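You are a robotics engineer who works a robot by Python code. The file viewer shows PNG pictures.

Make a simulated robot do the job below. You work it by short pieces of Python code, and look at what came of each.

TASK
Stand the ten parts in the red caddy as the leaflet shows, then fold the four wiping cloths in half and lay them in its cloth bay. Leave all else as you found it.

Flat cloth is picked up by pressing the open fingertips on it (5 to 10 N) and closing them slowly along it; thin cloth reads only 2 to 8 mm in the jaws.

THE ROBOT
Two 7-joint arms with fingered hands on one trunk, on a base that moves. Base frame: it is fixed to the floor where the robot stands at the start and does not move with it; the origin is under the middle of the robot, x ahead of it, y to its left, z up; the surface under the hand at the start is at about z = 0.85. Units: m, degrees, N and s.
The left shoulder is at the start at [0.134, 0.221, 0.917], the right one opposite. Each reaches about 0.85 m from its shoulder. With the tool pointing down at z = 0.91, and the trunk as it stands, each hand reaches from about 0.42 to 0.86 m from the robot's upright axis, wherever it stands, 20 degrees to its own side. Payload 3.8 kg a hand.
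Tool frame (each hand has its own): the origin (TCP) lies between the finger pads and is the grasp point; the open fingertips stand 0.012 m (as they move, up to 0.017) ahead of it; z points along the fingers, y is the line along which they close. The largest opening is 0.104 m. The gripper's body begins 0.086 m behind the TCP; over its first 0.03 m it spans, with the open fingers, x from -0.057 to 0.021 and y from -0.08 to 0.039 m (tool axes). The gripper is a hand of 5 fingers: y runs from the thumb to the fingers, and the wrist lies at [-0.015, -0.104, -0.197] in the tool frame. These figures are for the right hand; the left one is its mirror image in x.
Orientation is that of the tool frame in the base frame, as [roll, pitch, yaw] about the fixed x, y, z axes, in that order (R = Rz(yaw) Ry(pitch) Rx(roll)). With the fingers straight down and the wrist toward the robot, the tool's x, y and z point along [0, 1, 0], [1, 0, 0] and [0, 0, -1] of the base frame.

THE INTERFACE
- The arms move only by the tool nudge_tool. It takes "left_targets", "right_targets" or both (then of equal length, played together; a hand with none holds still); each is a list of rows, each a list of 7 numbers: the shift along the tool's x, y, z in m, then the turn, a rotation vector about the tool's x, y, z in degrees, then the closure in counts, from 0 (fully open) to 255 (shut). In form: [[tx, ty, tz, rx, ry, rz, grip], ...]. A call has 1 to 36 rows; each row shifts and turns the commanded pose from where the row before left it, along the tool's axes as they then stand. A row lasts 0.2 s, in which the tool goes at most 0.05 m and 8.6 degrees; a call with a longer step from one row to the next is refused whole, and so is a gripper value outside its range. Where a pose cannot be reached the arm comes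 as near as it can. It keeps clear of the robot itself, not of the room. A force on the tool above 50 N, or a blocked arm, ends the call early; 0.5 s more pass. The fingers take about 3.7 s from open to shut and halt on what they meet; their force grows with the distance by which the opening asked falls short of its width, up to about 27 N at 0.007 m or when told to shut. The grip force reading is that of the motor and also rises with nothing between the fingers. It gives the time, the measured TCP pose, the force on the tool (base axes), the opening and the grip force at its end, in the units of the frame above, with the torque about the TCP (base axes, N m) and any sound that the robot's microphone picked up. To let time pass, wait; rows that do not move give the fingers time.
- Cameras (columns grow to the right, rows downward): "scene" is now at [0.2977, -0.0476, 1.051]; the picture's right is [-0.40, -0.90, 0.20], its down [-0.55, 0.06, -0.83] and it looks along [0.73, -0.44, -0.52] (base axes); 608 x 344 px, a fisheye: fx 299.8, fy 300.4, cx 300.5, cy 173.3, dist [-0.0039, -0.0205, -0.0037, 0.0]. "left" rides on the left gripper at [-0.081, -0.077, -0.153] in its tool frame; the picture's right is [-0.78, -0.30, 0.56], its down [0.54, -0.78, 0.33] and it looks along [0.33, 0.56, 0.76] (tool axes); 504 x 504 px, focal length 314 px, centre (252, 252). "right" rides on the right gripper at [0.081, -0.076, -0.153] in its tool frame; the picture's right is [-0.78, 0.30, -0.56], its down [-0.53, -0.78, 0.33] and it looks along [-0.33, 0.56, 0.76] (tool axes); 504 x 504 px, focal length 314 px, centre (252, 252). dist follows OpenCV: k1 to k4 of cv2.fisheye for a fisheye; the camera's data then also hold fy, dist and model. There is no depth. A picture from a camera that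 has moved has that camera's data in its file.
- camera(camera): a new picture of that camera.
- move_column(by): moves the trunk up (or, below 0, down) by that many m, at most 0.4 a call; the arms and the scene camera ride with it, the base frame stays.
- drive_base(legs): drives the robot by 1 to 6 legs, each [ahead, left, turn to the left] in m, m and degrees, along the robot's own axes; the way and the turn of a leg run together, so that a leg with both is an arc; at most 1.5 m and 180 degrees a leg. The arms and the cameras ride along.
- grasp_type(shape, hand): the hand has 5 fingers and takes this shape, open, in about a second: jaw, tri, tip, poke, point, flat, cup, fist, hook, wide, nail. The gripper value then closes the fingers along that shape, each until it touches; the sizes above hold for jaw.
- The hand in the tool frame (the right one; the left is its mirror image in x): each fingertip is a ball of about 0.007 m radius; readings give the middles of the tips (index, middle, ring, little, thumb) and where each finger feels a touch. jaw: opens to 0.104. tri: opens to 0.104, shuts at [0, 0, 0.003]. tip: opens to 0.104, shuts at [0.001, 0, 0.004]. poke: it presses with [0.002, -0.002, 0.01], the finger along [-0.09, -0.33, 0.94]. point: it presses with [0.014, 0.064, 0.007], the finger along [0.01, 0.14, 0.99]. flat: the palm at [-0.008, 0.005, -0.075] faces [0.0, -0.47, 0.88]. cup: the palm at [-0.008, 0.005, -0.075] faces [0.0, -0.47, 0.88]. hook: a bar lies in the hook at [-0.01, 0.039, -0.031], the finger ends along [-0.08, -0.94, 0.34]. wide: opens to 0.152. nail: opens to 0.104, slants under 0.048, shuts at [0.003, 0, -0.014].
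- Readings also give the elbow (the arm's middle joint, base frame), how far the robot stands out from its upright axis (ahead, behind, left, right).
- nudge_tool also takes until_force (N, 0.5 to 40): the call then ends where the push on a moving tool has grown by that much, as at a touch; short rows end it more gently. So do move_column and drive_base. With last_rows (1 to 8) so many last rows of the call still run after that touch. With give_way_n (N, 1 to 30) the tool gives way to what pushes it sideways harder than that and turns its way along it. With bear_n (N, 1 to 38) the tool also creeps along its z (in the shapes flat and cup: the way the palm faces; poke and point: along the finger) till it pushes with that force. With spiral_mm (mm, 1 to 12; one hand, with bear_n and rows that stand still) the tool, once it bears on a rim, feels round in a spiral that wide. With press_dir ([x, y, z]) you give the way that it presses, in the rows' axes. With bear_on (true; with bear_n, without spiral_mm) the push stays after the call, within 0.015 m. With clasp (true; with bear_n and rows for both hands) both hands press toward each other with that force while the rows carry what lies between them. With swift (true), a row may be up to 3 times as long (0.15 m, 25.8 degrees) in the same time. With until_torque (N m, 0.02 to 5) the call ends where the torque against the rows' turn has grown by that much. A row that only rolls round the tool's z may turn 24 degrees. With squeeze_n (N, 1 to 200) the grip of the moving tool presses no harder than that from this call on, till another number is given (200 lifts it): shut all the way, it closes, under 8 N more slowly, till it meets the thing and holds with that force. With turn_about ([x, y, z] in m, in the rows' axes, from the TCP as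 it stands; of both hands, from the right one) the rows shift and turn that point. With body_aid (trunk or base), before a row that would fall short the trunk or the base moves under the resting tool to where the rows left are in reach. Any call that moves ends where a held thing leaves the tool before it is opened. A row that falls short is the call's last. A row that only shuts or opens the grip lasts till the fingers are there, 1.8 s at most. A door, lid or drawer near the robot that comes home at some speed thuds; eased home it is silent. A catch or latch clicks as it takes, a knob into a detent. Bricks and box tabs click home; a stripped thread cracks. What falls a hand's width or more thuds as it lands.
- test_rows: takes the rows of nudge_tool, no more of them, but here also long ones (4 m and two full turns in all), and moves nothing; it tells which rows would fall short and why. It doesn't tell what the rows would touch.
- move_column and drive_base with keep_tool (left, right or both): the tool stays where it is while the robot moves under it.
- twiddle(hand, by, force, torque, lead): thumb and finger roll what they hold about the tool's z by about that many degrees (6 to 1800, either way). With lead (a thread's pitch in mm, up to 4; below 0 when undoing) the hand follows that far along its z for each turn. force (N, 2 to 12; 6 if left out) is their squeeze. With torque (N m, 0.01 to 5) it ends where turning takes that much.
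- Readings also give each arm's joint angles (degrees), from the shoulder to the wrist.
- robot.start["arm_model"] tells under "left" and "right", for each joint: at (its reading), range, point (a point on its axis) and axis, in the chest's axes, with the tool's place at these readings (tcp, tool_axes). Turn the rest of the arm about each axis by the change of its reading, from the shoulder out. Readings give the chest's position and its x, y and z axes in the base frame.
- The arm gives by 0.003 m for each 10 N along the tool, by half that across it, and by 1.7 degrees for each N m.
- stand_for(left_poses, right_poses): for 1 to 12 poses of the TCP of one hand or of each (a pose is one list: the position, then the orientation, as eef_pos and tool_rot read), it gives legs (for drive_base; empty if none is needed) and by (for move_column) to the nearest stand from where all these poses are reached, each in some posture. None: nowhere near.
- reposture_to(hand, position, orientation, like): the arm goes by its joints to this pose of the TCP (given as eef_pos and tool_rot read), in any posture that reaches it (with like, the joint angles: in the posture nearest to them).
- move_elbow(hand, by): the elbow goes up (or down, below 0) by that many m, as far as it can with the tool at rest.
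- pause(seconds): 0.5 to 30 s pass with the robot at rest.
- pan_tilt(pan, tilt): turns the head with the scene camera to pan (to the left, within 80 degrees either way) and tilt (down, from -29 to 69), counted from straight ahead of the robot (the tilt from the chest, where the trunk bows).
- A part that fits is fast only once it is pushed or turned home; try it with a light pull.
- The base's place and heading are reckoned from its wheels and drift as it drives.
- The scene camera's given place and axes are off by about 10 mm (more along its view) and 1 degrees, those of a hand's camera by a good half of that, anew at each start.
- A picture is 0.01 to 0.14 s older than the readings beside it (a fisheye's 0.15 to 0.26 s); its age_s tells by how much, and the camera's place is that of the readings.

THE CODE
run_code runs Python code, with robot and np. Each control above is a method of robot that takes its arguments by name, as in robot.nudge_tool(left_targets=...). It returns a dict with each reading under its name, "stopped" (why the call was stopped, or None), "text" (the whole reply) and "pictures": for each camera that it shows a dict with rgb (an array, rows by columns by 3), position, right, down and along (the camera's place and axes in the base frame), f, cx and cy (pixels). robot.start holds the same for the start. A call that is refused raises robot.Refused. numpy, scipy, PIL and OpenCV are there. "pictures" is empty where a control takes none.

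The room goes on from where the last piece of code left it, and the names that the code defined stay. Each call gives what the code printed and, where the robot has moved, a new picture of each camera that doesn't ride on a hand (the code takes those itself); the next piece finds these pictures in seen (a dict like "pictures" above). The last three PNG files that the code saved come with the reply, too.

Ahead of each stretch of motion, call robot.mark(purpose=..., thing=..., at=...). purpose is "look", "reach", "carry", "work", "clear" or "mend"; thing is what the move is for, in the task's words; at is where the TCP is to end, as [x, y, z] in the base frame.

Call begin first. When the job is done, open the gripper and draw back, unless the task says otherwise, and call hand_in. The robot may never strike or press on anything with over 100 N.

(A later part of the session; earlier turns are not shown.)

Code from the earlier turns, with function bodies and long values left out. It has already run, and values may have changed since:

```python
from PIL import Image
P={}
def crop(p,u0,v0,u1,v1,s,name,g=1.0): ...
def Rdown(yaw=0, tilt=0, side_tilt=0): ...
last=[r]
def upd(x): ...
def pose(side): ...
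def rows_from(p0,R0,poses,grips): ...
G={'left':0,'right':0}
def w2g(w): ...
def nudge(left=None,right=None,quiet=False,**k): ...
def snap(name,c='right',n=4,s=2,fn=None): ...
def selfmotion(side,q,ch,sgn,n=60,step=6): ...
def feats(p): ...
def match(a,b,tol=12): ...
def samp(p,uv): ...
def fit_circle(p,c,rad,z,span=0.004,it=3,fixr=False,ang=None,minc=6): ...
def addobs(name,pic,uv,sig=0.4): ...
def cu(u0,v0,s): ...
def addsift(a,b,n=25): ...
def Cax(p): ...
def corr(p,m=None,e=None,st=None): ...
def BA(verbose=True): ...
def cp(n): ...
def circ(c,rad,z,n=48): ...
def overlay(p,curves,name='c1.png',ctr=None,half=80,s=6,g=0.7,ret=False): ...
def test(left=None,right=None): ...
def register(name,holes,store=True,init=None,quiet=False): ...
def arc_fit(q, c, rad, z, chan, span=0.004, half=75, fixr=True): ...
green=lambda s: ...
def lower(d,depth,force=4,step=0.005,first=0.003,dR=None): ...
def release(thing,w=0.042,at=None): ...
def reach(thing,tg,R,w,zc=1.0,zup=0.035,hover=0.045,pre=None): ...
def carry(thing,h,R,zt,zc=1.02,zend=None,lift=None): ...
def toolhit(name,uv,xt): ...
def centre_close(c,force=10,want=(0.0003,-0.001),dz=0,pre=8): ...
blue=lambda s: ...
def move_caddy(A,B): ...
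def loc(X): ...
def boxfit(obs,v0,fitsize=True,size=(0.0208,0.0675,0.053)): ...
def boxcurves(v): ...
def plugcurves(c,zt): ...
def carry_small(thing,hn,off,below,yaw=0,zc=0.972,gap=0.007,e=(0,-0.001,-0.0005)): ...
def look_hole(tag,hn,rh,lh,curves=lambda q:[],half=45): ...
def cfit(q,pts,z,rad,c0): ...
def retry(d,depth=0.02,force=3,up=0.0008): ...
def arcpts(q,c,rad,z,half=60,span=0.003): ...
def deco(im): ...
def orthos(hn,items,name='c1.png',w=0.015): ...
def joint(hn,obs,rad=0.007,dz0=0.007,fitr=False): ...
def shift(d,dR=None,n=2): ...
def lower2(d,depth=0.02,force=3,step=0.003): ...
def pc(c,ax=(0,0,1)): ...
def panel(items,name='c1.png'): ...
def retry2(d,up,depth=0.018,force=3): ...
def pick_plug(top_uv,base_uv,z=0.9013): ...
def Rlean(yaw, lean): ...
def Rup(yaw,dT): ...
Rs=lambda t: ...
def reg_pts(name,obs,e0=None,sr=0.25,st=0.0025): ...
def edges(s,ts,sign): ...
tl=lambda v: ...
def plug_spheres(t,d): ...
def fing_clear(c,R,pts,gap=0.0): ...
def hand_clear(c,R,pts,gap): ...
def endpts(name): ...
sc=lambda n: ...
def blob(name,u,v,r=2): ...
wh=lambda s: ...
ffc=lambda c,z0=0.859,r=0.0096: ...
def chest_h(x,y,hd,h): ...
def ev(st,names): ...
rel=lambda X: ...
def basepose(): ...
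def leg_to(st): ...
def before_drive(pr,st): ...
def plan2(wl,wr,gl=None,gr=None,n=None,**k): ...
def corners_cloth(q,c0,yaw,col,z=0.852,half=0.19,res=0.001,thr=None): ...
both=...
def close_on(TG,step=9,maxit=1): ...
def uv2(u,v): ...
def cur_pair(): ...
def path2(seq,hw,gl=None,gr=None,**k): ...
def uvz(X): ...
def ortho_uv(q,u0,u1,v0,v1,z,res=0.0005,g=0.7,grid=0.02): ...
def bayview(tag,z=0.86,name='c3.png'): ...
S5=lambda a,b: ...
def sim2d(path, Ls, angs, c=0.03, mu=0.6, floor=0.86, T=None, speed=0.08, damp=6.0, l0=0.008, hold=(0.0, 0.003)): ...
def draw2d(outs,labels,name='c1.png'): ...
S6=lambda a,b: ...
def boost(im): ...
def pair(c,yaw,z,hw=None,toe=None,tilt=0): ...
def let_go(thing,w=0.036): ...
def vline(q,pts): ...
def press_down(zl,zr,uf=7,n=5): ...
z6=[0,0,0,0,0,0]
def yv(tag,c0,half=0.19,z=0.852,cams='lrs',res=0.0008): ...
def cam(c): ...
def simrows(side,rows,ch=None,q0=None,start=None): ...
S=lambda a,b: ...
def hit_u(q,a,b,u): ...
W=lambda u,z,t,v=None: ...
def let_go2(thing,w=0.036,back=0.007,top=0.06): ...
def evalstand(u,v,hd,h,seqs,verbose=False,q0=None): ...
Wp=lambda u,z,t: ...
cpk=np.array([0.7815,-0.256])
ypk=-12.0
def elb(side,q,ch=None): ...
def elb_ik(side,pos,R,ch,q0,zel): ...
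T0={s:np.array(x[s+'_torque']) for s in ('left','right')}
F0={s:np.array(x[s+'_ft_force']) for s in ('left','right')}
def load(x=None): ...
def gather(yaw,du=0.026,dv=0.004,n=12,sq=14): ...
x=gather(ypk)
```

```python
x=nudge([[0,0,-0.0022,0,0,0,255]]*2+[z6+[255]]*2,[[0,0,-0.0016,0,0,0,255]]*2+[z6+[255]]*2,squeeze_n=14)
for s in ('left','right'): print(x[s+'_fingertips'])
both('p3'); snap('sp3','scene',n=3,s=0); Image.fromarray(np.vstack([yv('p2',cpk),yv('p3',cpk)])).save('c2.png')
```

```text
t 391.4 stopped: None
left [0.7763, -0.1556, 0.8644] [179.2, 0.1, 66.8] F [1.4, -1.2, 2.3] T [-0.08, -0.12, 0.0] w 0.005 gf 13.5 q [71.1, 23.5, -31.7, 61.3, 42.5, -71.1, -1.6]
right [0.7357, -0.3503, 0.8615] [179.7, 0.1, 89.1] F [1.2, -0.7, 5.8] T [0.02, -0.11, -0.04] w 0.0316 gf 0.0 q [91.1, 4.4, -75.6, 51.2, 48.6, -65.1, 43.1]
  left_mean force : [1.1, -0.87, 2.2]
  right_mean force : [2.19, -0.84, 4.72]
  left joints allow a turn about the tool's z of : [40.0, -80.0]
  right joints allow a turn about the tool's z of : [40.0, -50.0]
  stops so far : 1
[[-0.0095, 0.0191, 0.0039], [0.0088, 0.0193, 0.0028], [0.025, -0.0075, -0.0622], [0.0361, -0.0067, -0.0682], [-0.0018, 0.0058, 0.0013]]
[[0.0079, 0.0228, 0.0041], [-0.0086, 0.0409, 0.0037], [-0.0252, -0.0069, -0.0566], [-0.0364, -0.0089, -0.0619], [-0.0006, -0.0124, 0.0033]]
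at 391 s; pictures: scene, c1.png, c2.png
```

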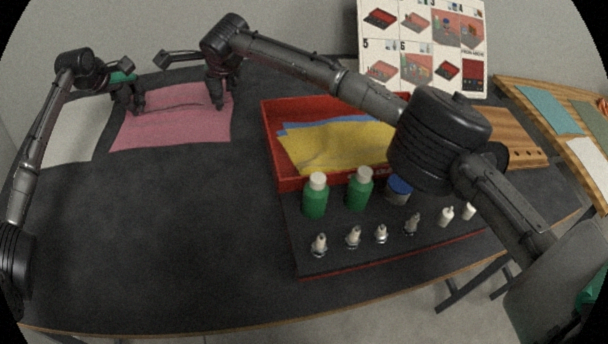

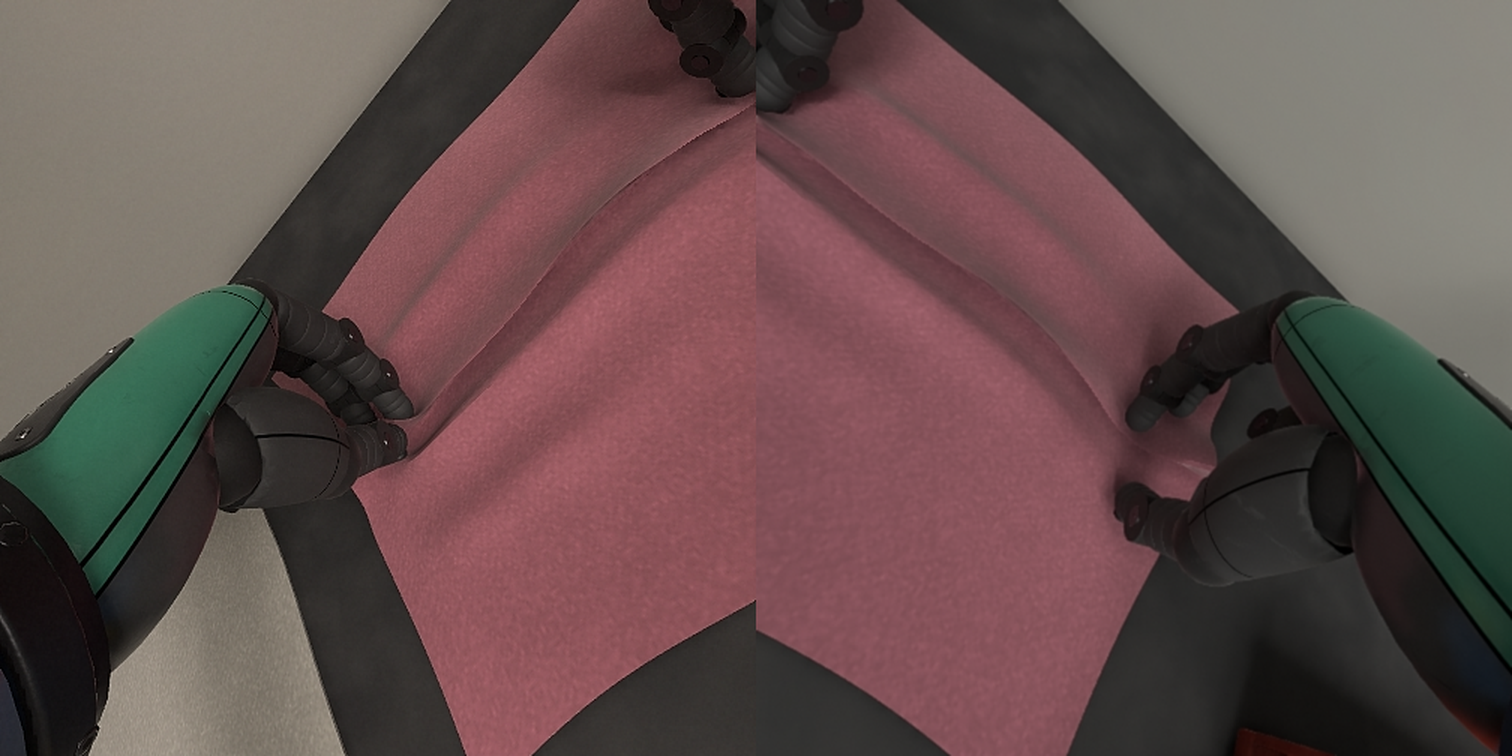

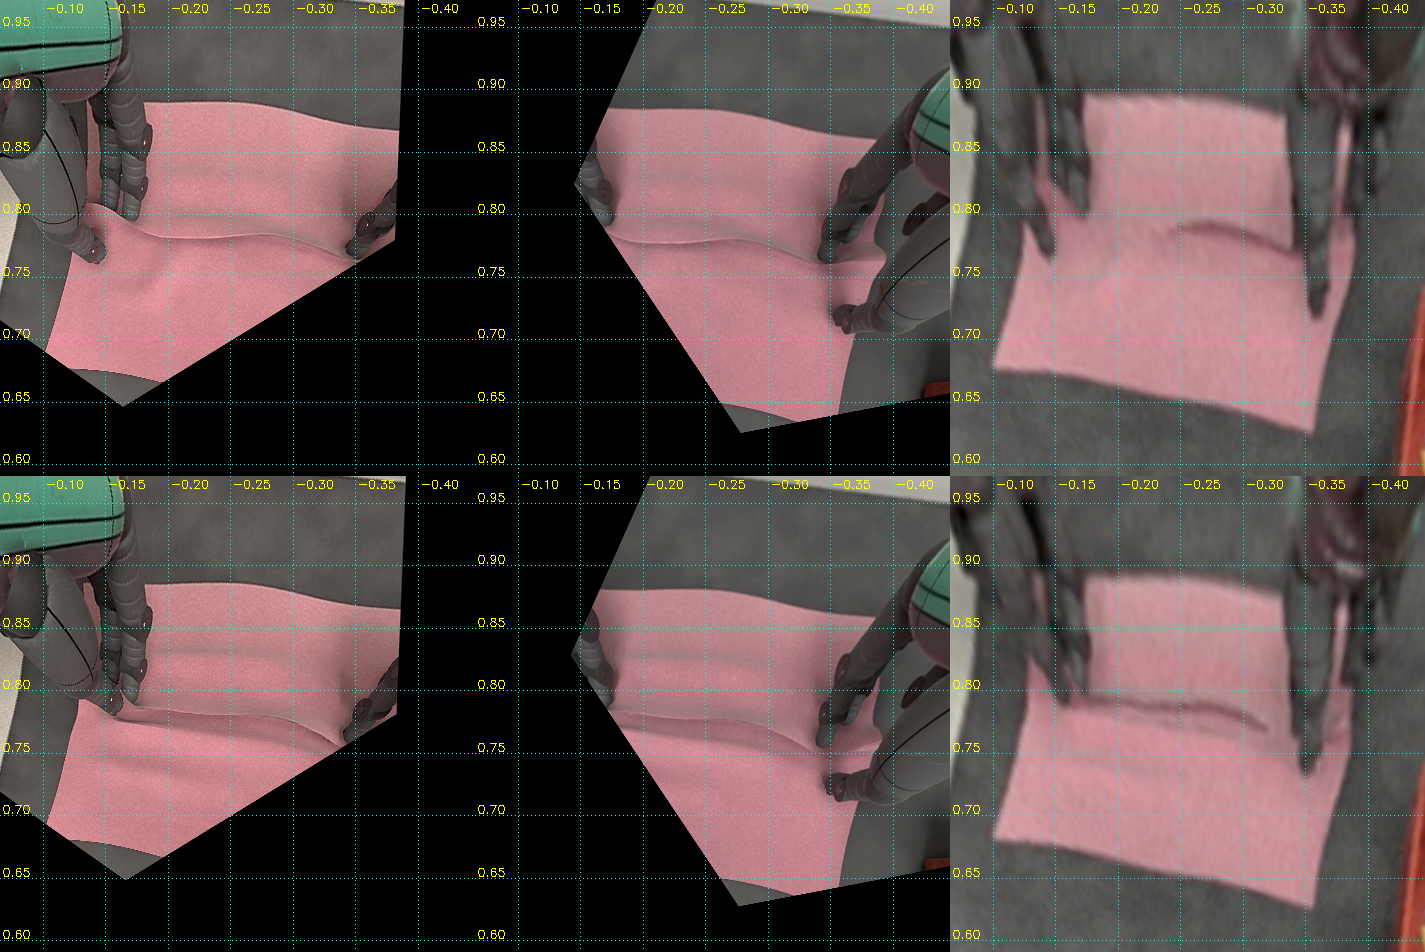

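```python
x=nudge(right=[[0,0,-0.0014,0,0,0,255]]*2+[z6+[255]]*3)
for s in ('left','right'): print(x[s+'_fingertips'],x[s+'_gripper_force'])
both('p4'); snap('sp4','scene',n=3,s=0); Image.fromarray(np.vstack([yv('p3',cpk),yv('p4',cpk)])).save('c2.png')
```

```text
t 392.9 stopped: None
right [0.7349, -0.3501, 0.862] [-179.9, 0.0, 89.1] F [1.7, -0.4, 2.0] T [0.03, -0.07, -0.03] w 0.0081 gf 0.0 q [91.2, 4.4, -75.4, 51.1, 49.0, -65.4, 42.8]
  left_mean force : [1.16, -1.23, 3.26]
  right_mean force : [0.68, -0.05, 2.83]
  right joints allow a turn about the tool's z of : [40.0, -50.0]
  stops so far : 1
[[-0.0084, 0.0177, 0.0035], [0.0097, 0.0171, 0.0026], [0.0249, -0.0047, -0.0652], [0.0376, -0.0056, -0.07], [-0.0018, 0.0058, 0.0013]] 13.8
[[0.0091, 0.0151, 0.0043], [-0.0084, 0.0278, 0.0009], [-0.0249, -0.0068, -0.0587], [-0.0353, -0.0083, -0.0651], [0.0005, 0.0114, -0.0006]] 0.0
at 393 s; pictures: scene, c1.png, c2.png
```

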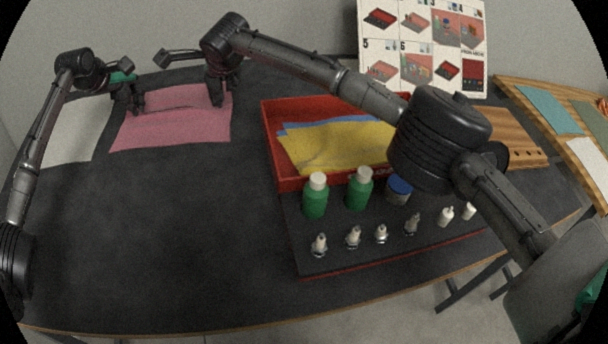

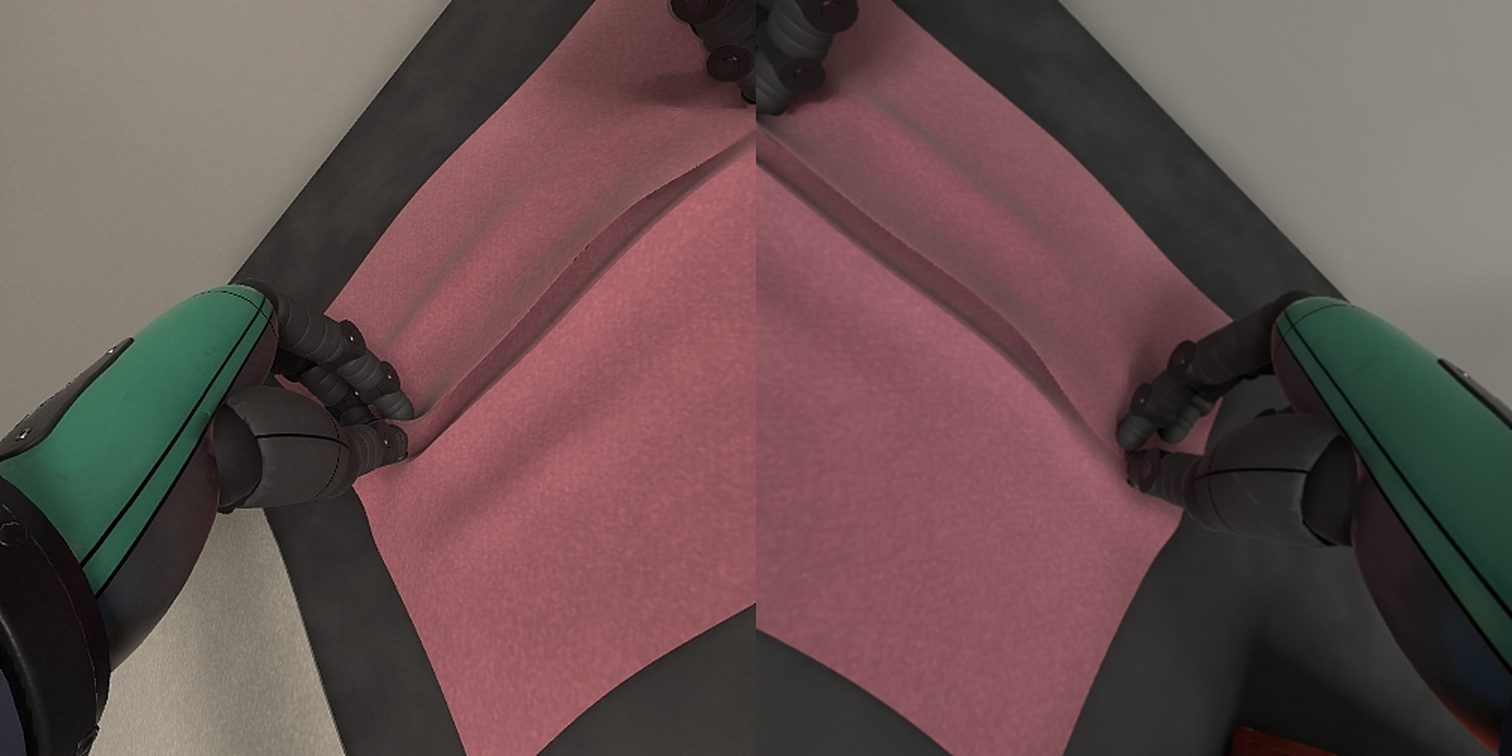

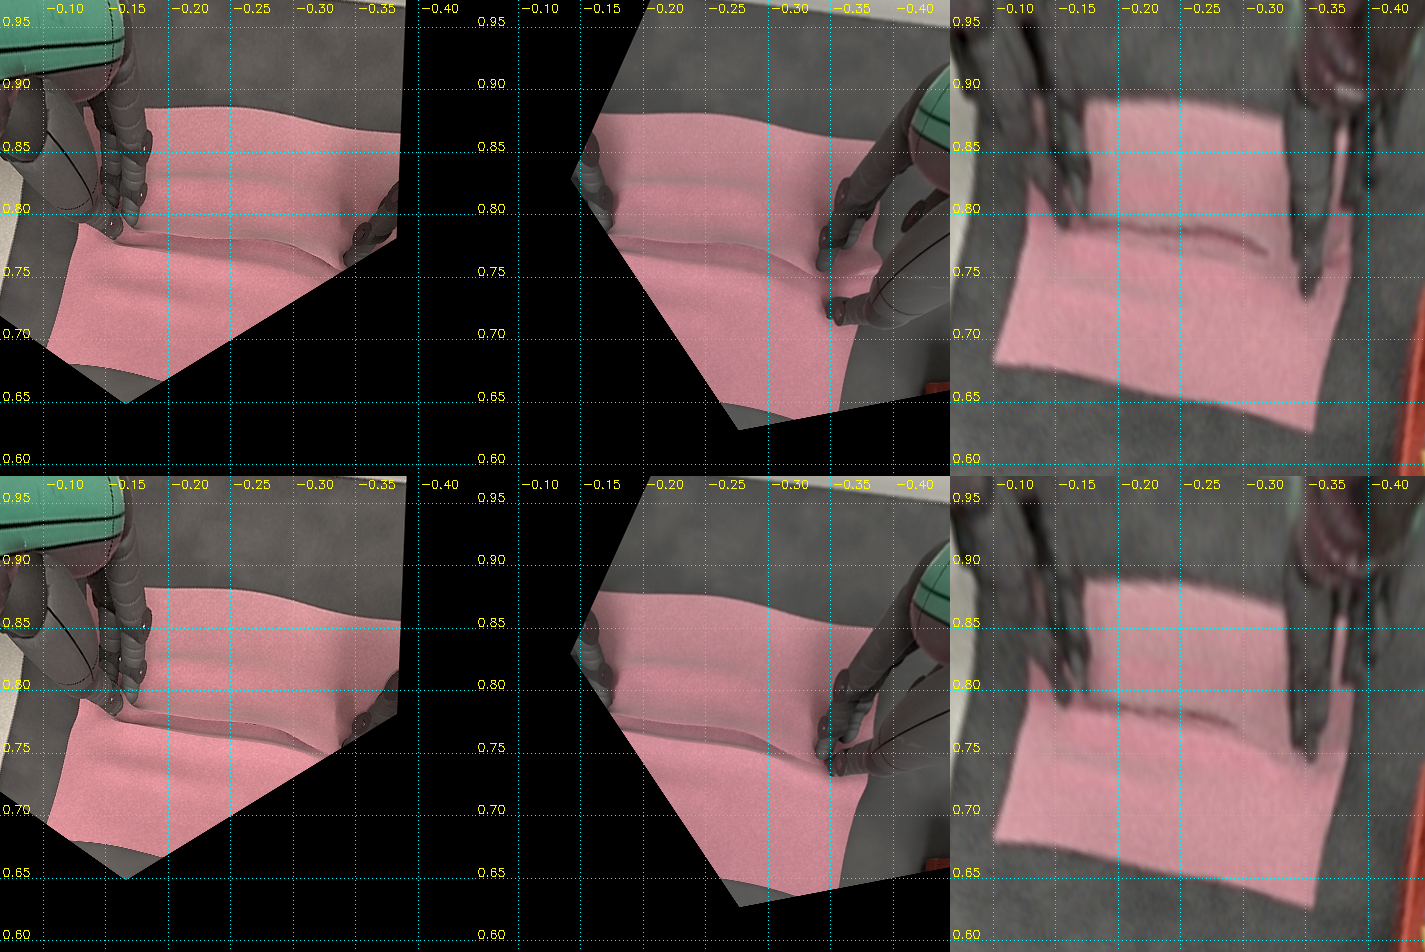

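```python
def zoom(tag,name='c2.png',k=170):
    a=Image.fromarray(P['l'+tag]['rgb'][200:400,170:370]).resize((700,700),Image.LANCZOS)
    b=Image.fromarray(P['r'+tag]['rgb'][210:410,150:350]).resize((700,700),Image.LANCZOS)
    im=np.hstack([np.array(a),np.array(b)]).astype(float); im=(np.clip(im/k,0,1)**0.8*255).astype(np.uint8)
    Image.fromarray(im).save(name)
snap('lp4','left',n=8,s=0); snap('rp4','right',n=8,s=0); snap('sp4','scene',n=8,s=0)
zoom('p4','c1.png',190); crop(P['sp4'],95,60,255,170,8,'c2.png',g=0.8)
x=last[0]; print(x['right_fingertips'],x['right_gripper_force'])
```

```text
[[0.0091, 0.0151, 0.0043], [-0.0084, 0.0278, 0.0009], [-0.0249, -0.0068, -0.0587], [-0.0353, -0.0083, -0.0651], [0.0005, 0.0114, -0.0006]] 0.0
at 393 s; pictures: c1.png, c2.png
```

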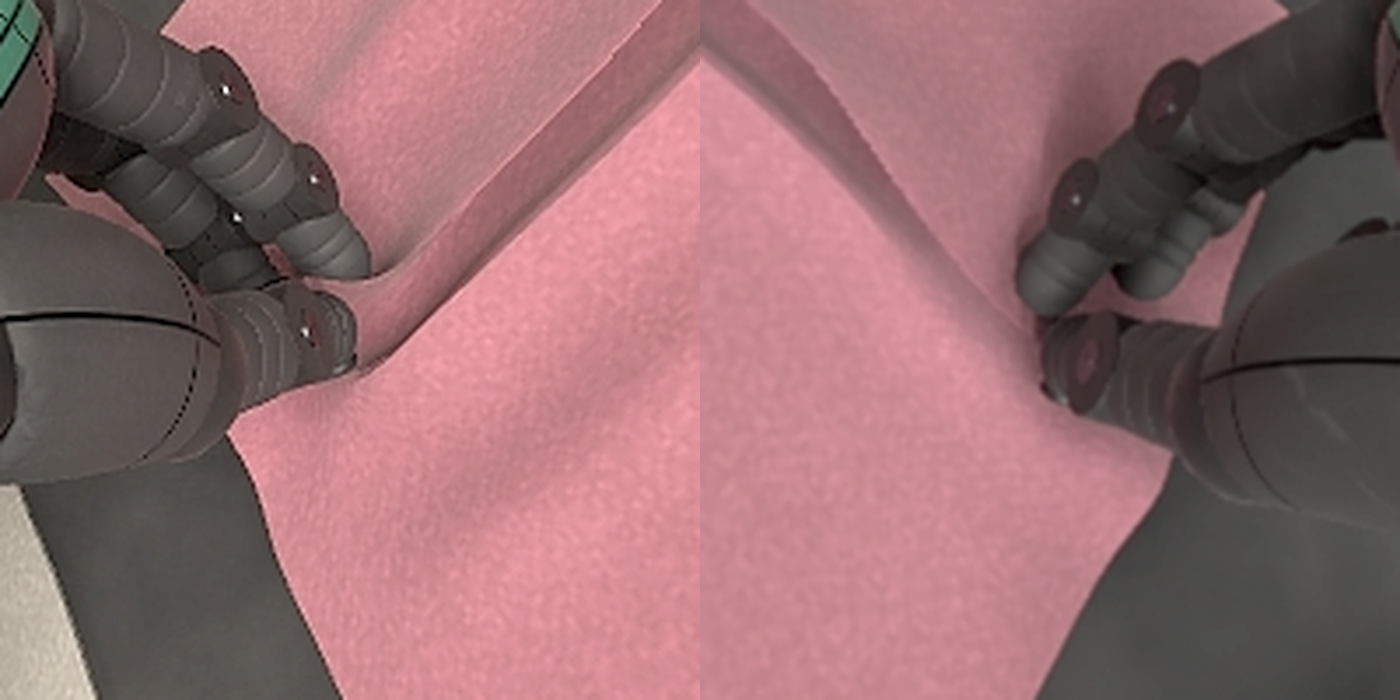

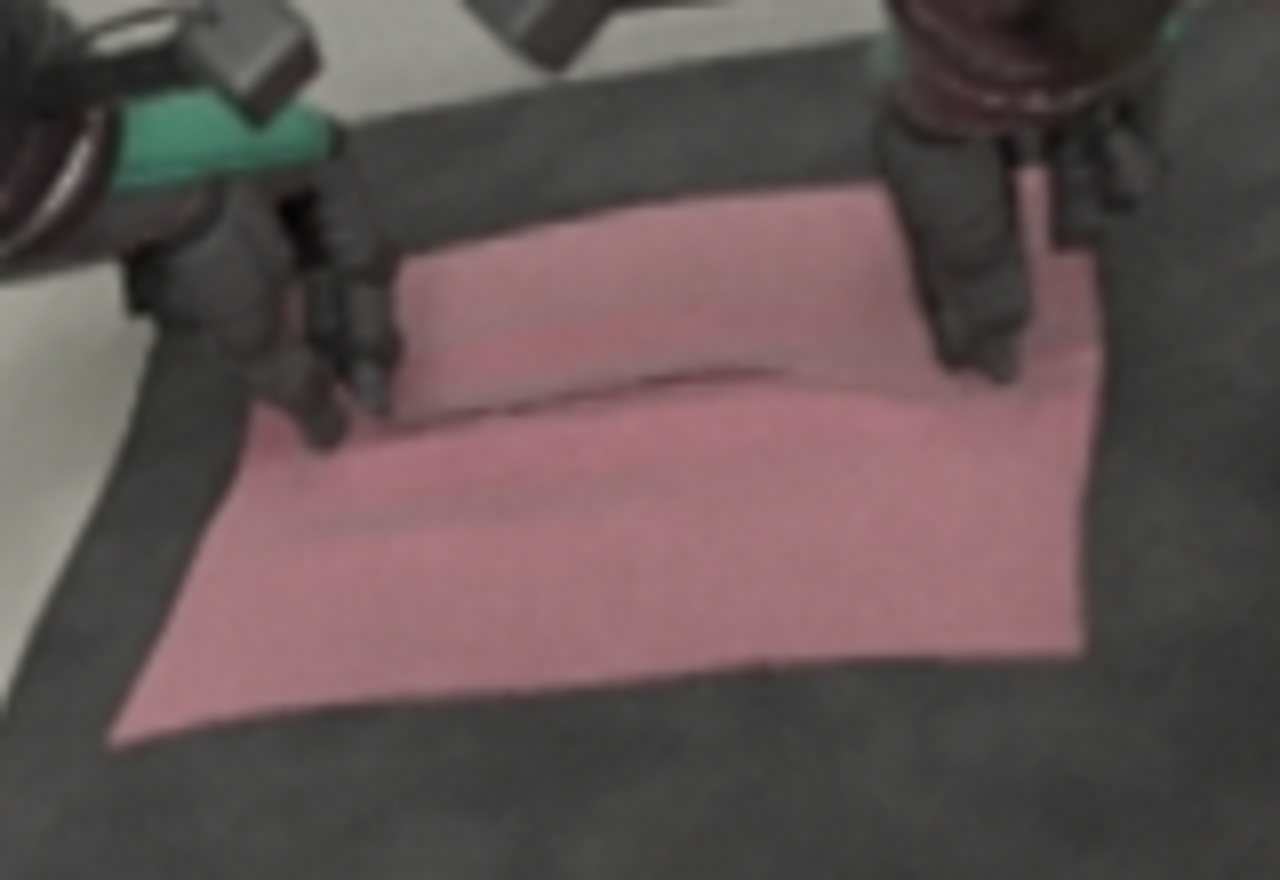

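```python
robot.mark(purpose='mend',thing='pink wiping cloth',at=[0.742,-0.352,0.861])
g42=w2g(0.042)
pl,Rl=pose('left'); prr,Rr=pose('right')
dzl=np.cumsum([0.002,0.003,0.003,0.004,0.004,0.005,0.004,0.003])
L=rows_from(pl,Rl,[(pl+[0,0,z],Rl) for z in dzl],[255]*8)
RC=Rdown(-1,1.0); pC=np.array([0.743,-0.352,0.880])
fr=[0.0,0.1,0.3,0.55,0.8,0.95,1,1]; zz=[0.005,0.011,0.016,0.019,0.02,0.02,0.02,0.02]
R=rows_from(prr,Rr,[(np.r_[prr[:2]+(pC-prr)[:2]*f,prr[2]+z],RC if f>0.2 else Rr) for f,z in zip(fr,zz)],[g42]*8)
x=nudge(L,R)
for s in ('left','right'): print(x[s+'_fingertips'],x[s+'_gripper_force'])
both('p5'); snap('sp5','scene',n=3,s=0); Image.fromarray(np.vstack([yv('p4',cpk),yv('p5',cpk)])).save('c2.png')
```

```text
t 395.2 stopped: None
left [0.7765, -0.1547, 0.8904] [179.4, 0.1, 66.8] F [-0.4, -0.2, -0.7] T [-0.02, -0.08, 0.02] w 0.0034 gf 13.8 q [73.6, 23.5, -31.3, 61.7, 42.8, -74.1, -1.3]
right [0.7431, -0.3516, 0.8809] [179.1, -0.1, 88.6] F [-0.1, -0.1, -0.4] T [0.01, -0.04, -0.02] w 0.0412 gf 0.1 q [92.7, 3.6, -74.3, 49.4, 49.0, -65.7, 42.0]
  left joints allow a turn about the tool's z of : [40.0, -90.0]
  right joints allow a turn about the tool's z of : [30.0, -50.0]
  stops so far : 1
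[[-0.008, 0.0181, 0.0043], [0.0097, 0.0171, 0.0026], [0.0249, -0.0047, -0.0652], [0.0376, -0.0056, -0.07], [-0.0018, 0.0058, 0.0013]] 13.8
[[0.0084, 0.0282, 0.003], [-0.0086, 0.0275, 0.0045], [-0.0251, -0.007, -0.0552], [-0.0358, -0.0078, -0.062], [0.0001, -0.0287, 0.0027]] 0.1
at 395 s; pictures: scene, c1.png, c2.png
```

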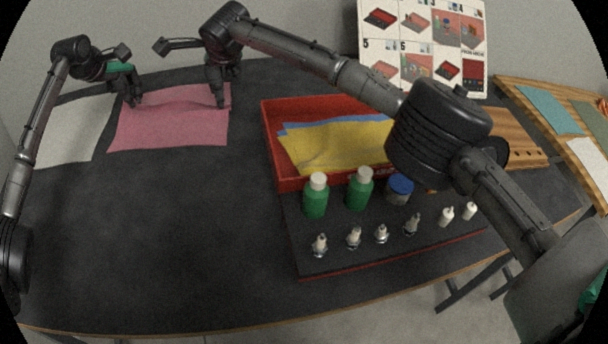

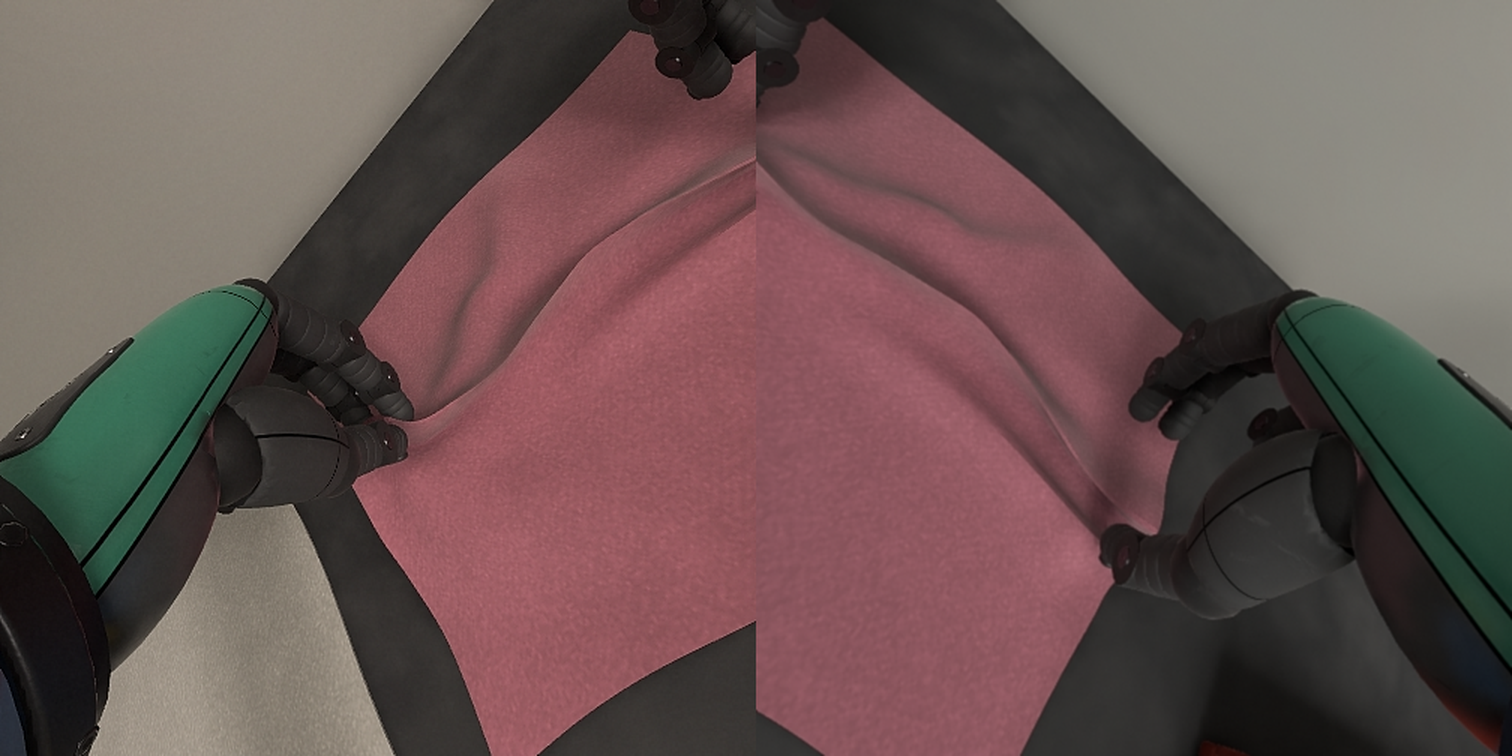

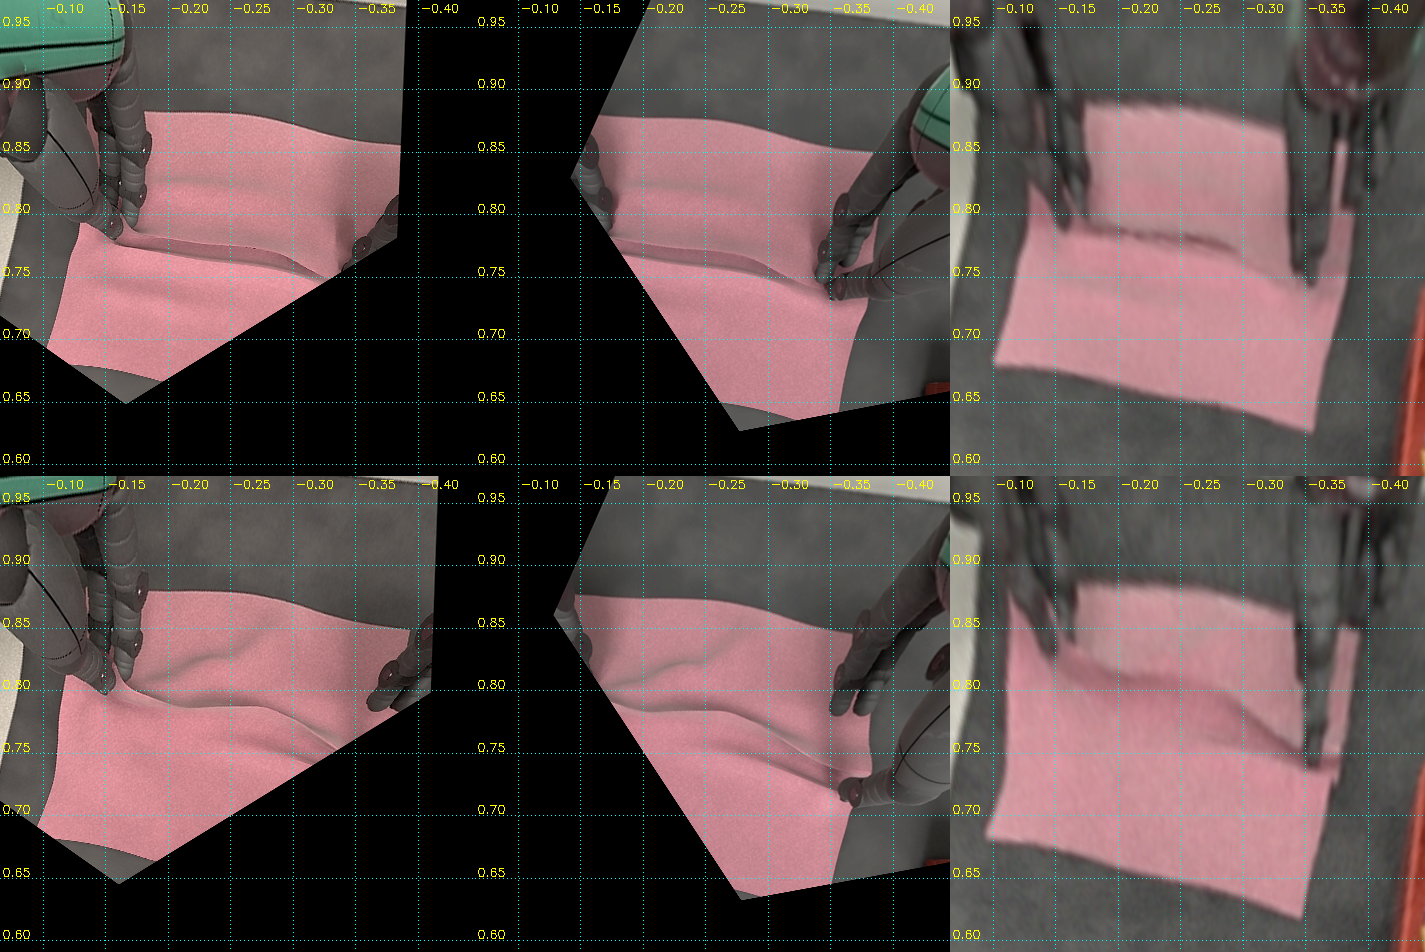

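```python
g52=w2g(0.052)
p0,R0=pose('right'); pD=np.array([0.7335,-0.346,0.857]); RD=Rdown(-3,1.0)
F0['right']=np.array(last[0]['right_ft_force']); T0['right']=np.array(last[0]['right_torque'])
fx=[0.3,0.7,1,1,1,1,1]; fz=[0.05,0.2,0.45,0.68,0.84,0.94,1]
ps=[(np.r_[p0[:2]+(pD-p0)[:2]*a,p0[2]+(pD-p0)[2]*b],RD) for a,b in zip(fx,fz)]
R=rows_from(p0,R0,ps,[g52]*len(ps))
if test(None,R):
    x=nudge(right=R); load(); both('p6')
```

```text
TEST: every row is in reach
t 396.8 stopped: None
right [0.7333, -0.3458, 0.862] [179.2, -0.2, 87.4] F [0.3, -0.5, 8.5] T [0.05, 0.33, 0.02] w 0.051 gf 0.0 q [91.6, 4.6, -77.4, 52.5, 48.4, -65.3, 46.9]
  right joints allow a turn about the tool's z of : [40.0, -50.0]
  stops so far : 1
left Fz -0.2 thumb share 1.25 z 0.8904 rot [179.3, 0.1, 66.8]
right Fz 8.9 thumb share 1.14 z 0.862 rot [179.2, -0.2, 87.4]
at 397 s; pictures: scene, c1.png
```

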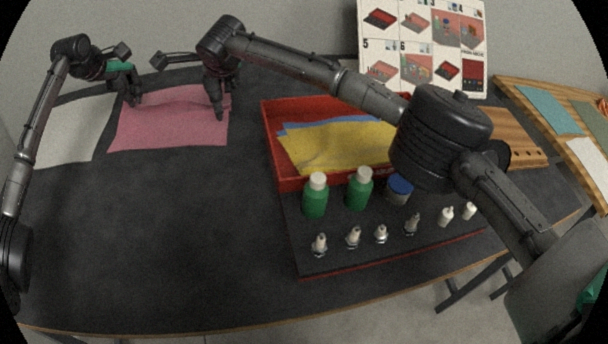

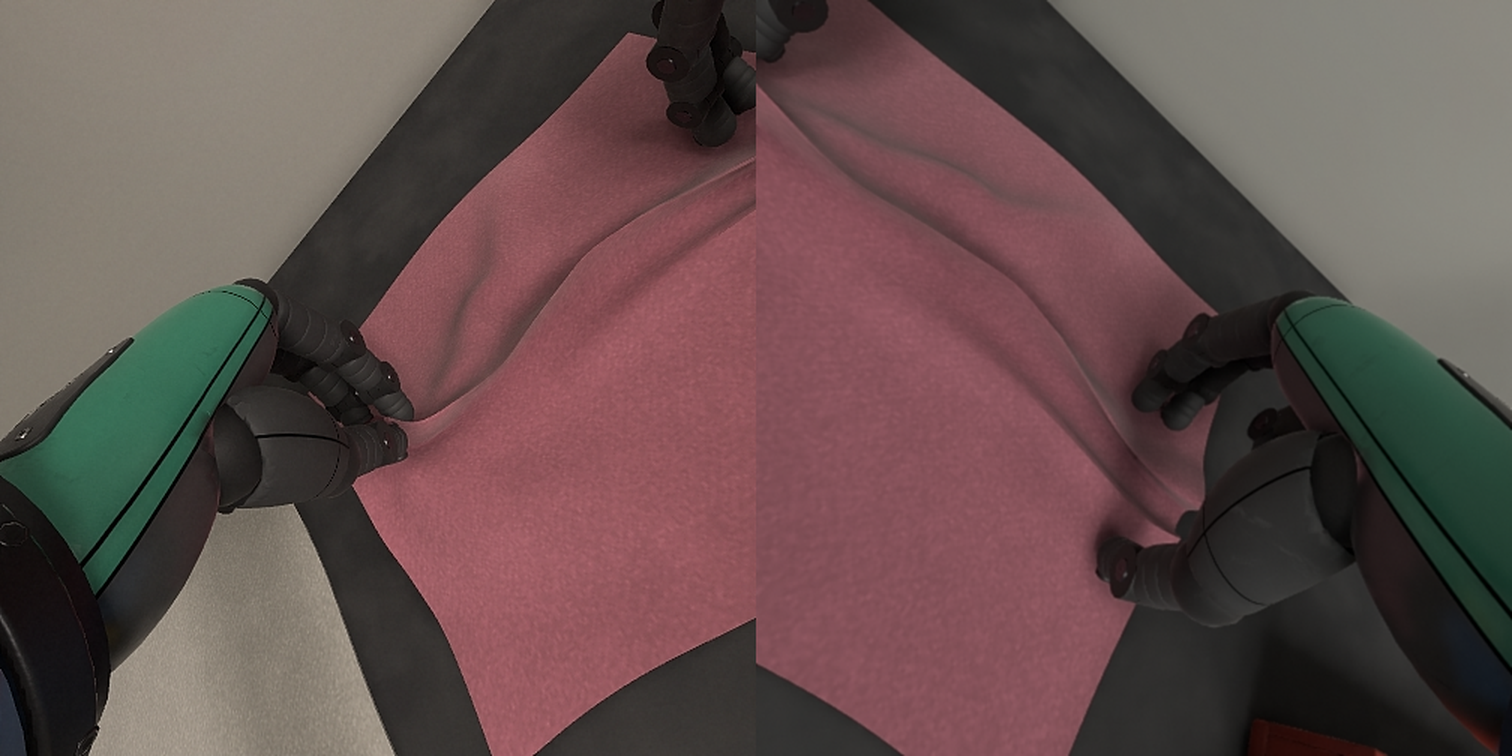

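```python
x=nudge(right=[[0,0,-0.0014,0,0,0,g52]]+[z6+[255]]*3,squeeze_n=14)
for s in ('left','right'): print(x[s+'_fingertips'],x[s+'_gripper_force'])
both('p7'); snap('sp7','scene',n=3,s=0); Image.fromarray(np.vstack([yv('p5',cpk),yv('p7',cpk)])).save('c2.png')
```

```text
t 400.3 stopped: None
right [0.7341, -0.345, 0.8614] [178.9, -0.2, 87.3] F [1.9, 0.9, 5.3] T [-0.01, 0.02, -0.03] w 0.0006 gf 14.1 q [91.6, 4.7, -77.5, 52.8, 48.1, -65.2, 47.2]
  left_mean force : [-0.02, -0.28, -0.67]
  right_mean force : [0.24, 0.58, 4.42]
  right joints allow a turn about the tool's z of : [40.0, -50.0]
  stops so far : 1
[[-0.008, 0.0181, 0.0043], [0.0097, 0.0171, 0.0026], [0.0249, -0.0047, -0.0652], [0.0376, -0.0056, -0.07], [-0.0018, 0.0058, 0.0013]] 14.3
[[0.0075, -0.0003, 0.0031], [-0.0084, -0.003, 0.002], [-0.0252, -0.0076, -0.0636], [-0.0359, -0.0071, -0.0685], [0.002, -0.018, 0.0019]] 14.1
at 401 s; pictures: scene, c1.png, c2.png
```

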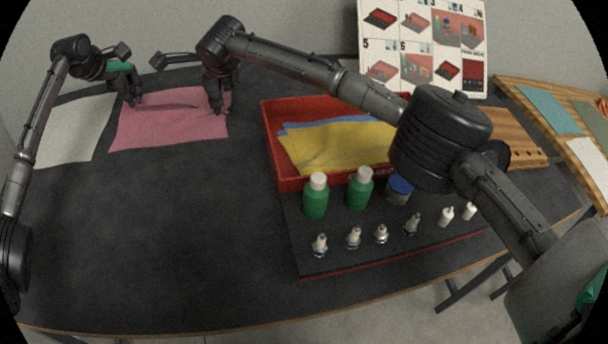

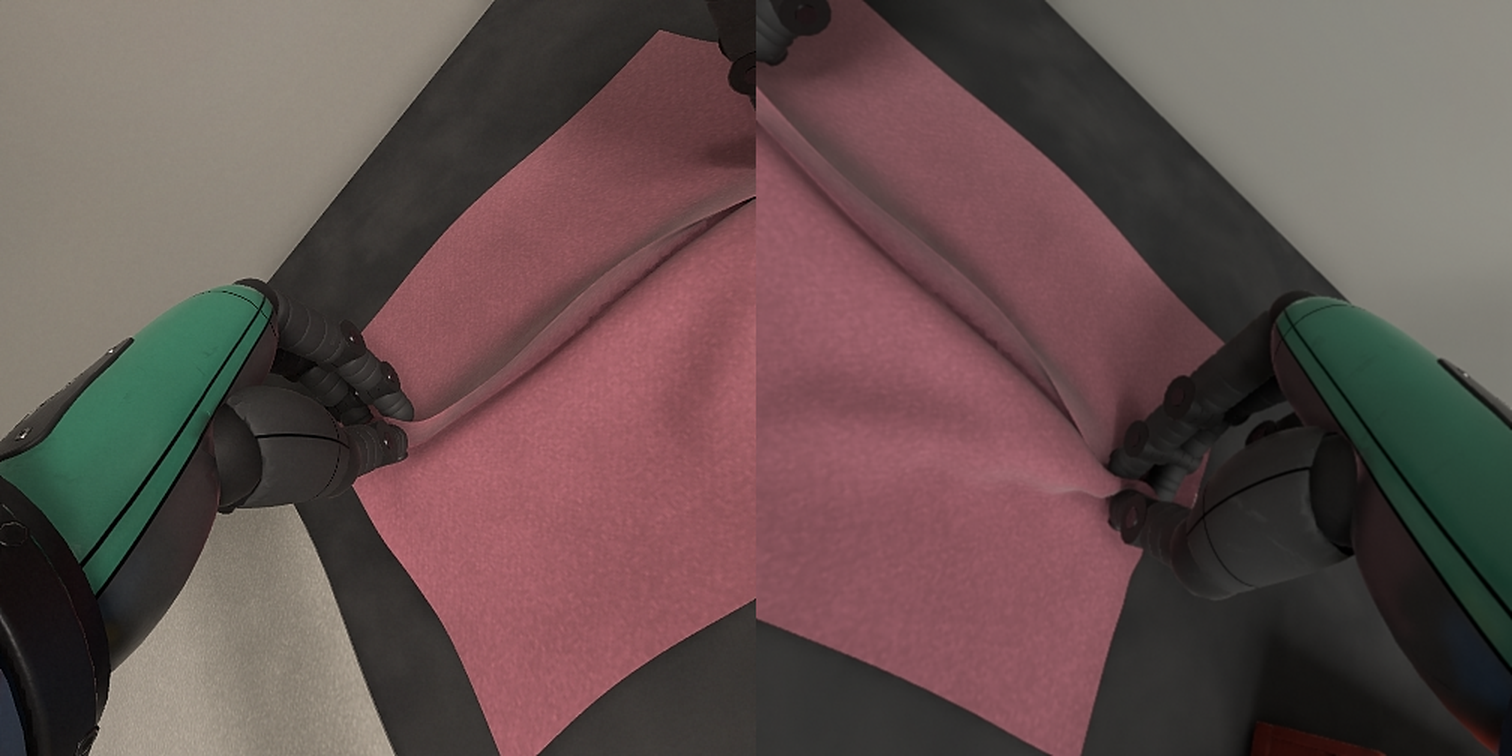

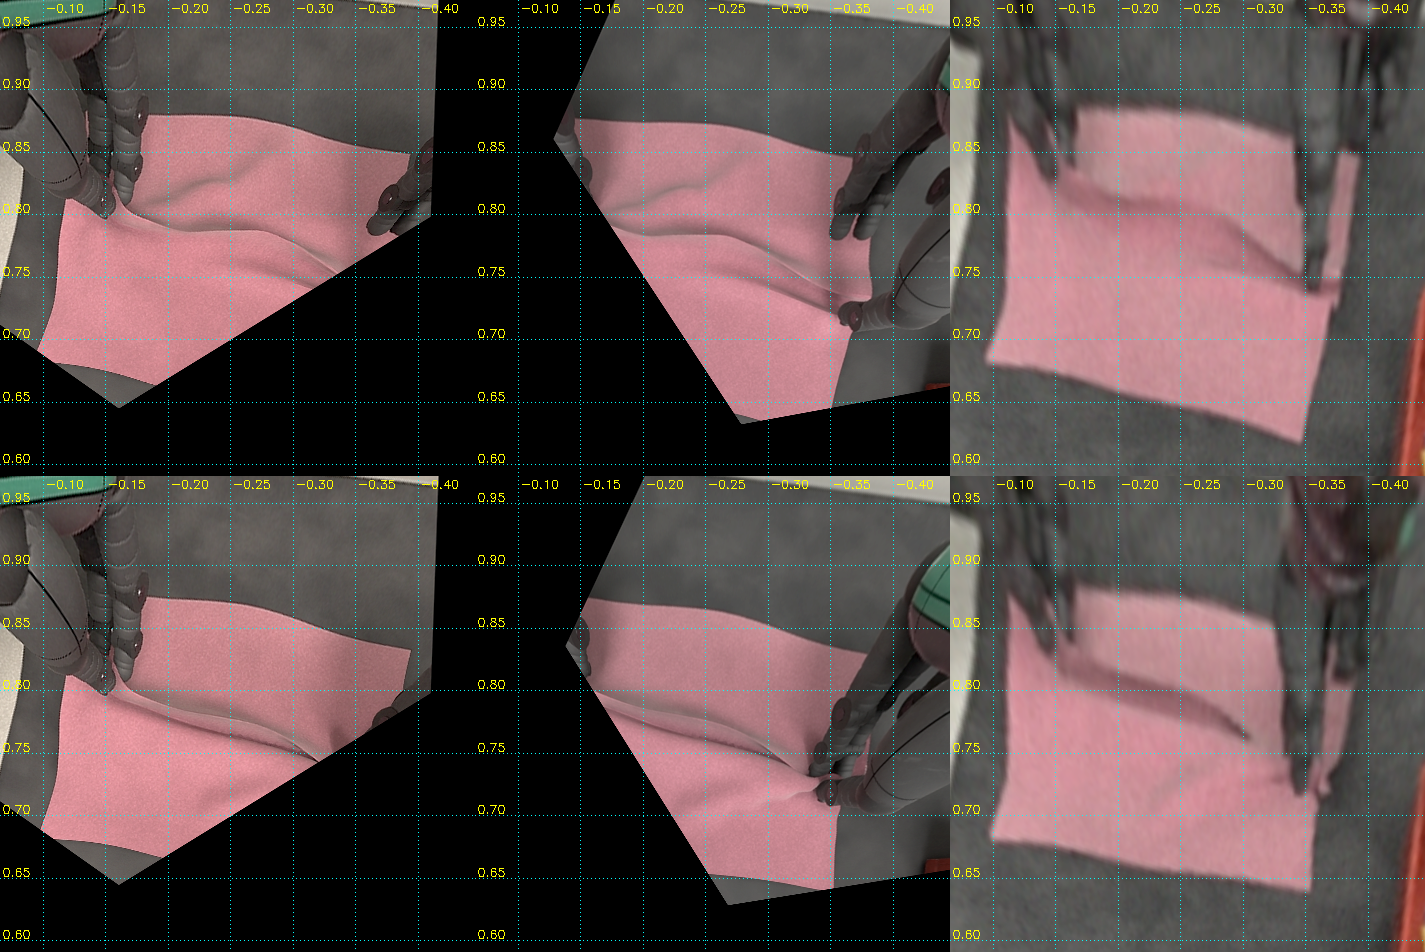

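```python
robot.mark(purpose='work',thing='pink wiping cloth',at=[0.73,-0.345,0.91])
pl,Rl=pose('left'); prr,Rr=pose('right')
dz=np.cumsum([0.003,0.005,0.007,0.009,0.010,0.009,0.007,0.004]); zr=0.8584+dz
zl=np.interp(zr,[0.8584,0.88,zr[-1]],[pl[2],pl[2]+0.002,0.914])
L=rows_from(pl,Rl,[(np.r_[pl[:2],z],Rl) for z in zl],[255]*8)
RC=Rdown(-1.5,1.0)
R=rows_from(np.r_[prr[:2],0.8584],Rr,[(np.r_[prr[:2]+np.array([0.004,-0.002])*i/7,z],RC if i>2 else Rr) for i,z in enumerate(zr)],[255]*8)
if test(L,R):
    x=nudge(L,R)
    for s in ('left','right'): print(x[s+'_fingertips'],x[s+'_gripper_force'])
    both('p8'); snap('sp8','scene',n=3,s=0); Image.fromarray(np.vstack([yv('p7',cpk),yv('p8',cpk)])).save('c2.png')
```

```text
TEST: every row is in reach
t 402.5 stopped: None
left [0.7765, -0.1552, 0.9144] [179.4, 0.1, 66.8] F [0.0, -0.1, -0.4] T [-0.01, 0.0, 0.0] w 0.0034 gf 14.2 q [76.0, 23.3, -31.0, 61.5, 43.0, -76.6, -1.2]
right [0.7374, -0.3474, 0.912] [179.3, 0.4, 88.4] F [0.0, 0.1, -0.3] T [0.01, -0.02, -0.02] w 0.0 gf 14.3 q [95.8, 3.8, -74.3, 51.2, 50.6, -69.4, 42.5]
  left joints allow a turn about the tool's z of : [40.0, -80.0]
  right joints allow a turn about the tool's z of : [40.0, -50.0]
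  stops so far : 1
[[-0.008, 0.0181, 0.0043], [0.0097, 0.0171, 0.0026], [0.0249, -0.0047, -0.0652], [0.0376, -0.0056, -0.07], [-0.0018, 0.0058, 0.0013]] 14.2
[[0.0091, -0.0025, 0.0031], [-0.0086, -0.0035, 0.0029], [-0.0253, -0.0048, -0.066], [-0.0373, -0.0051, -0.0712], [0.0012, -0.0168, 0.0029]] 14.3
at 403 s; pictures: scene, c1.png, c2.png
```

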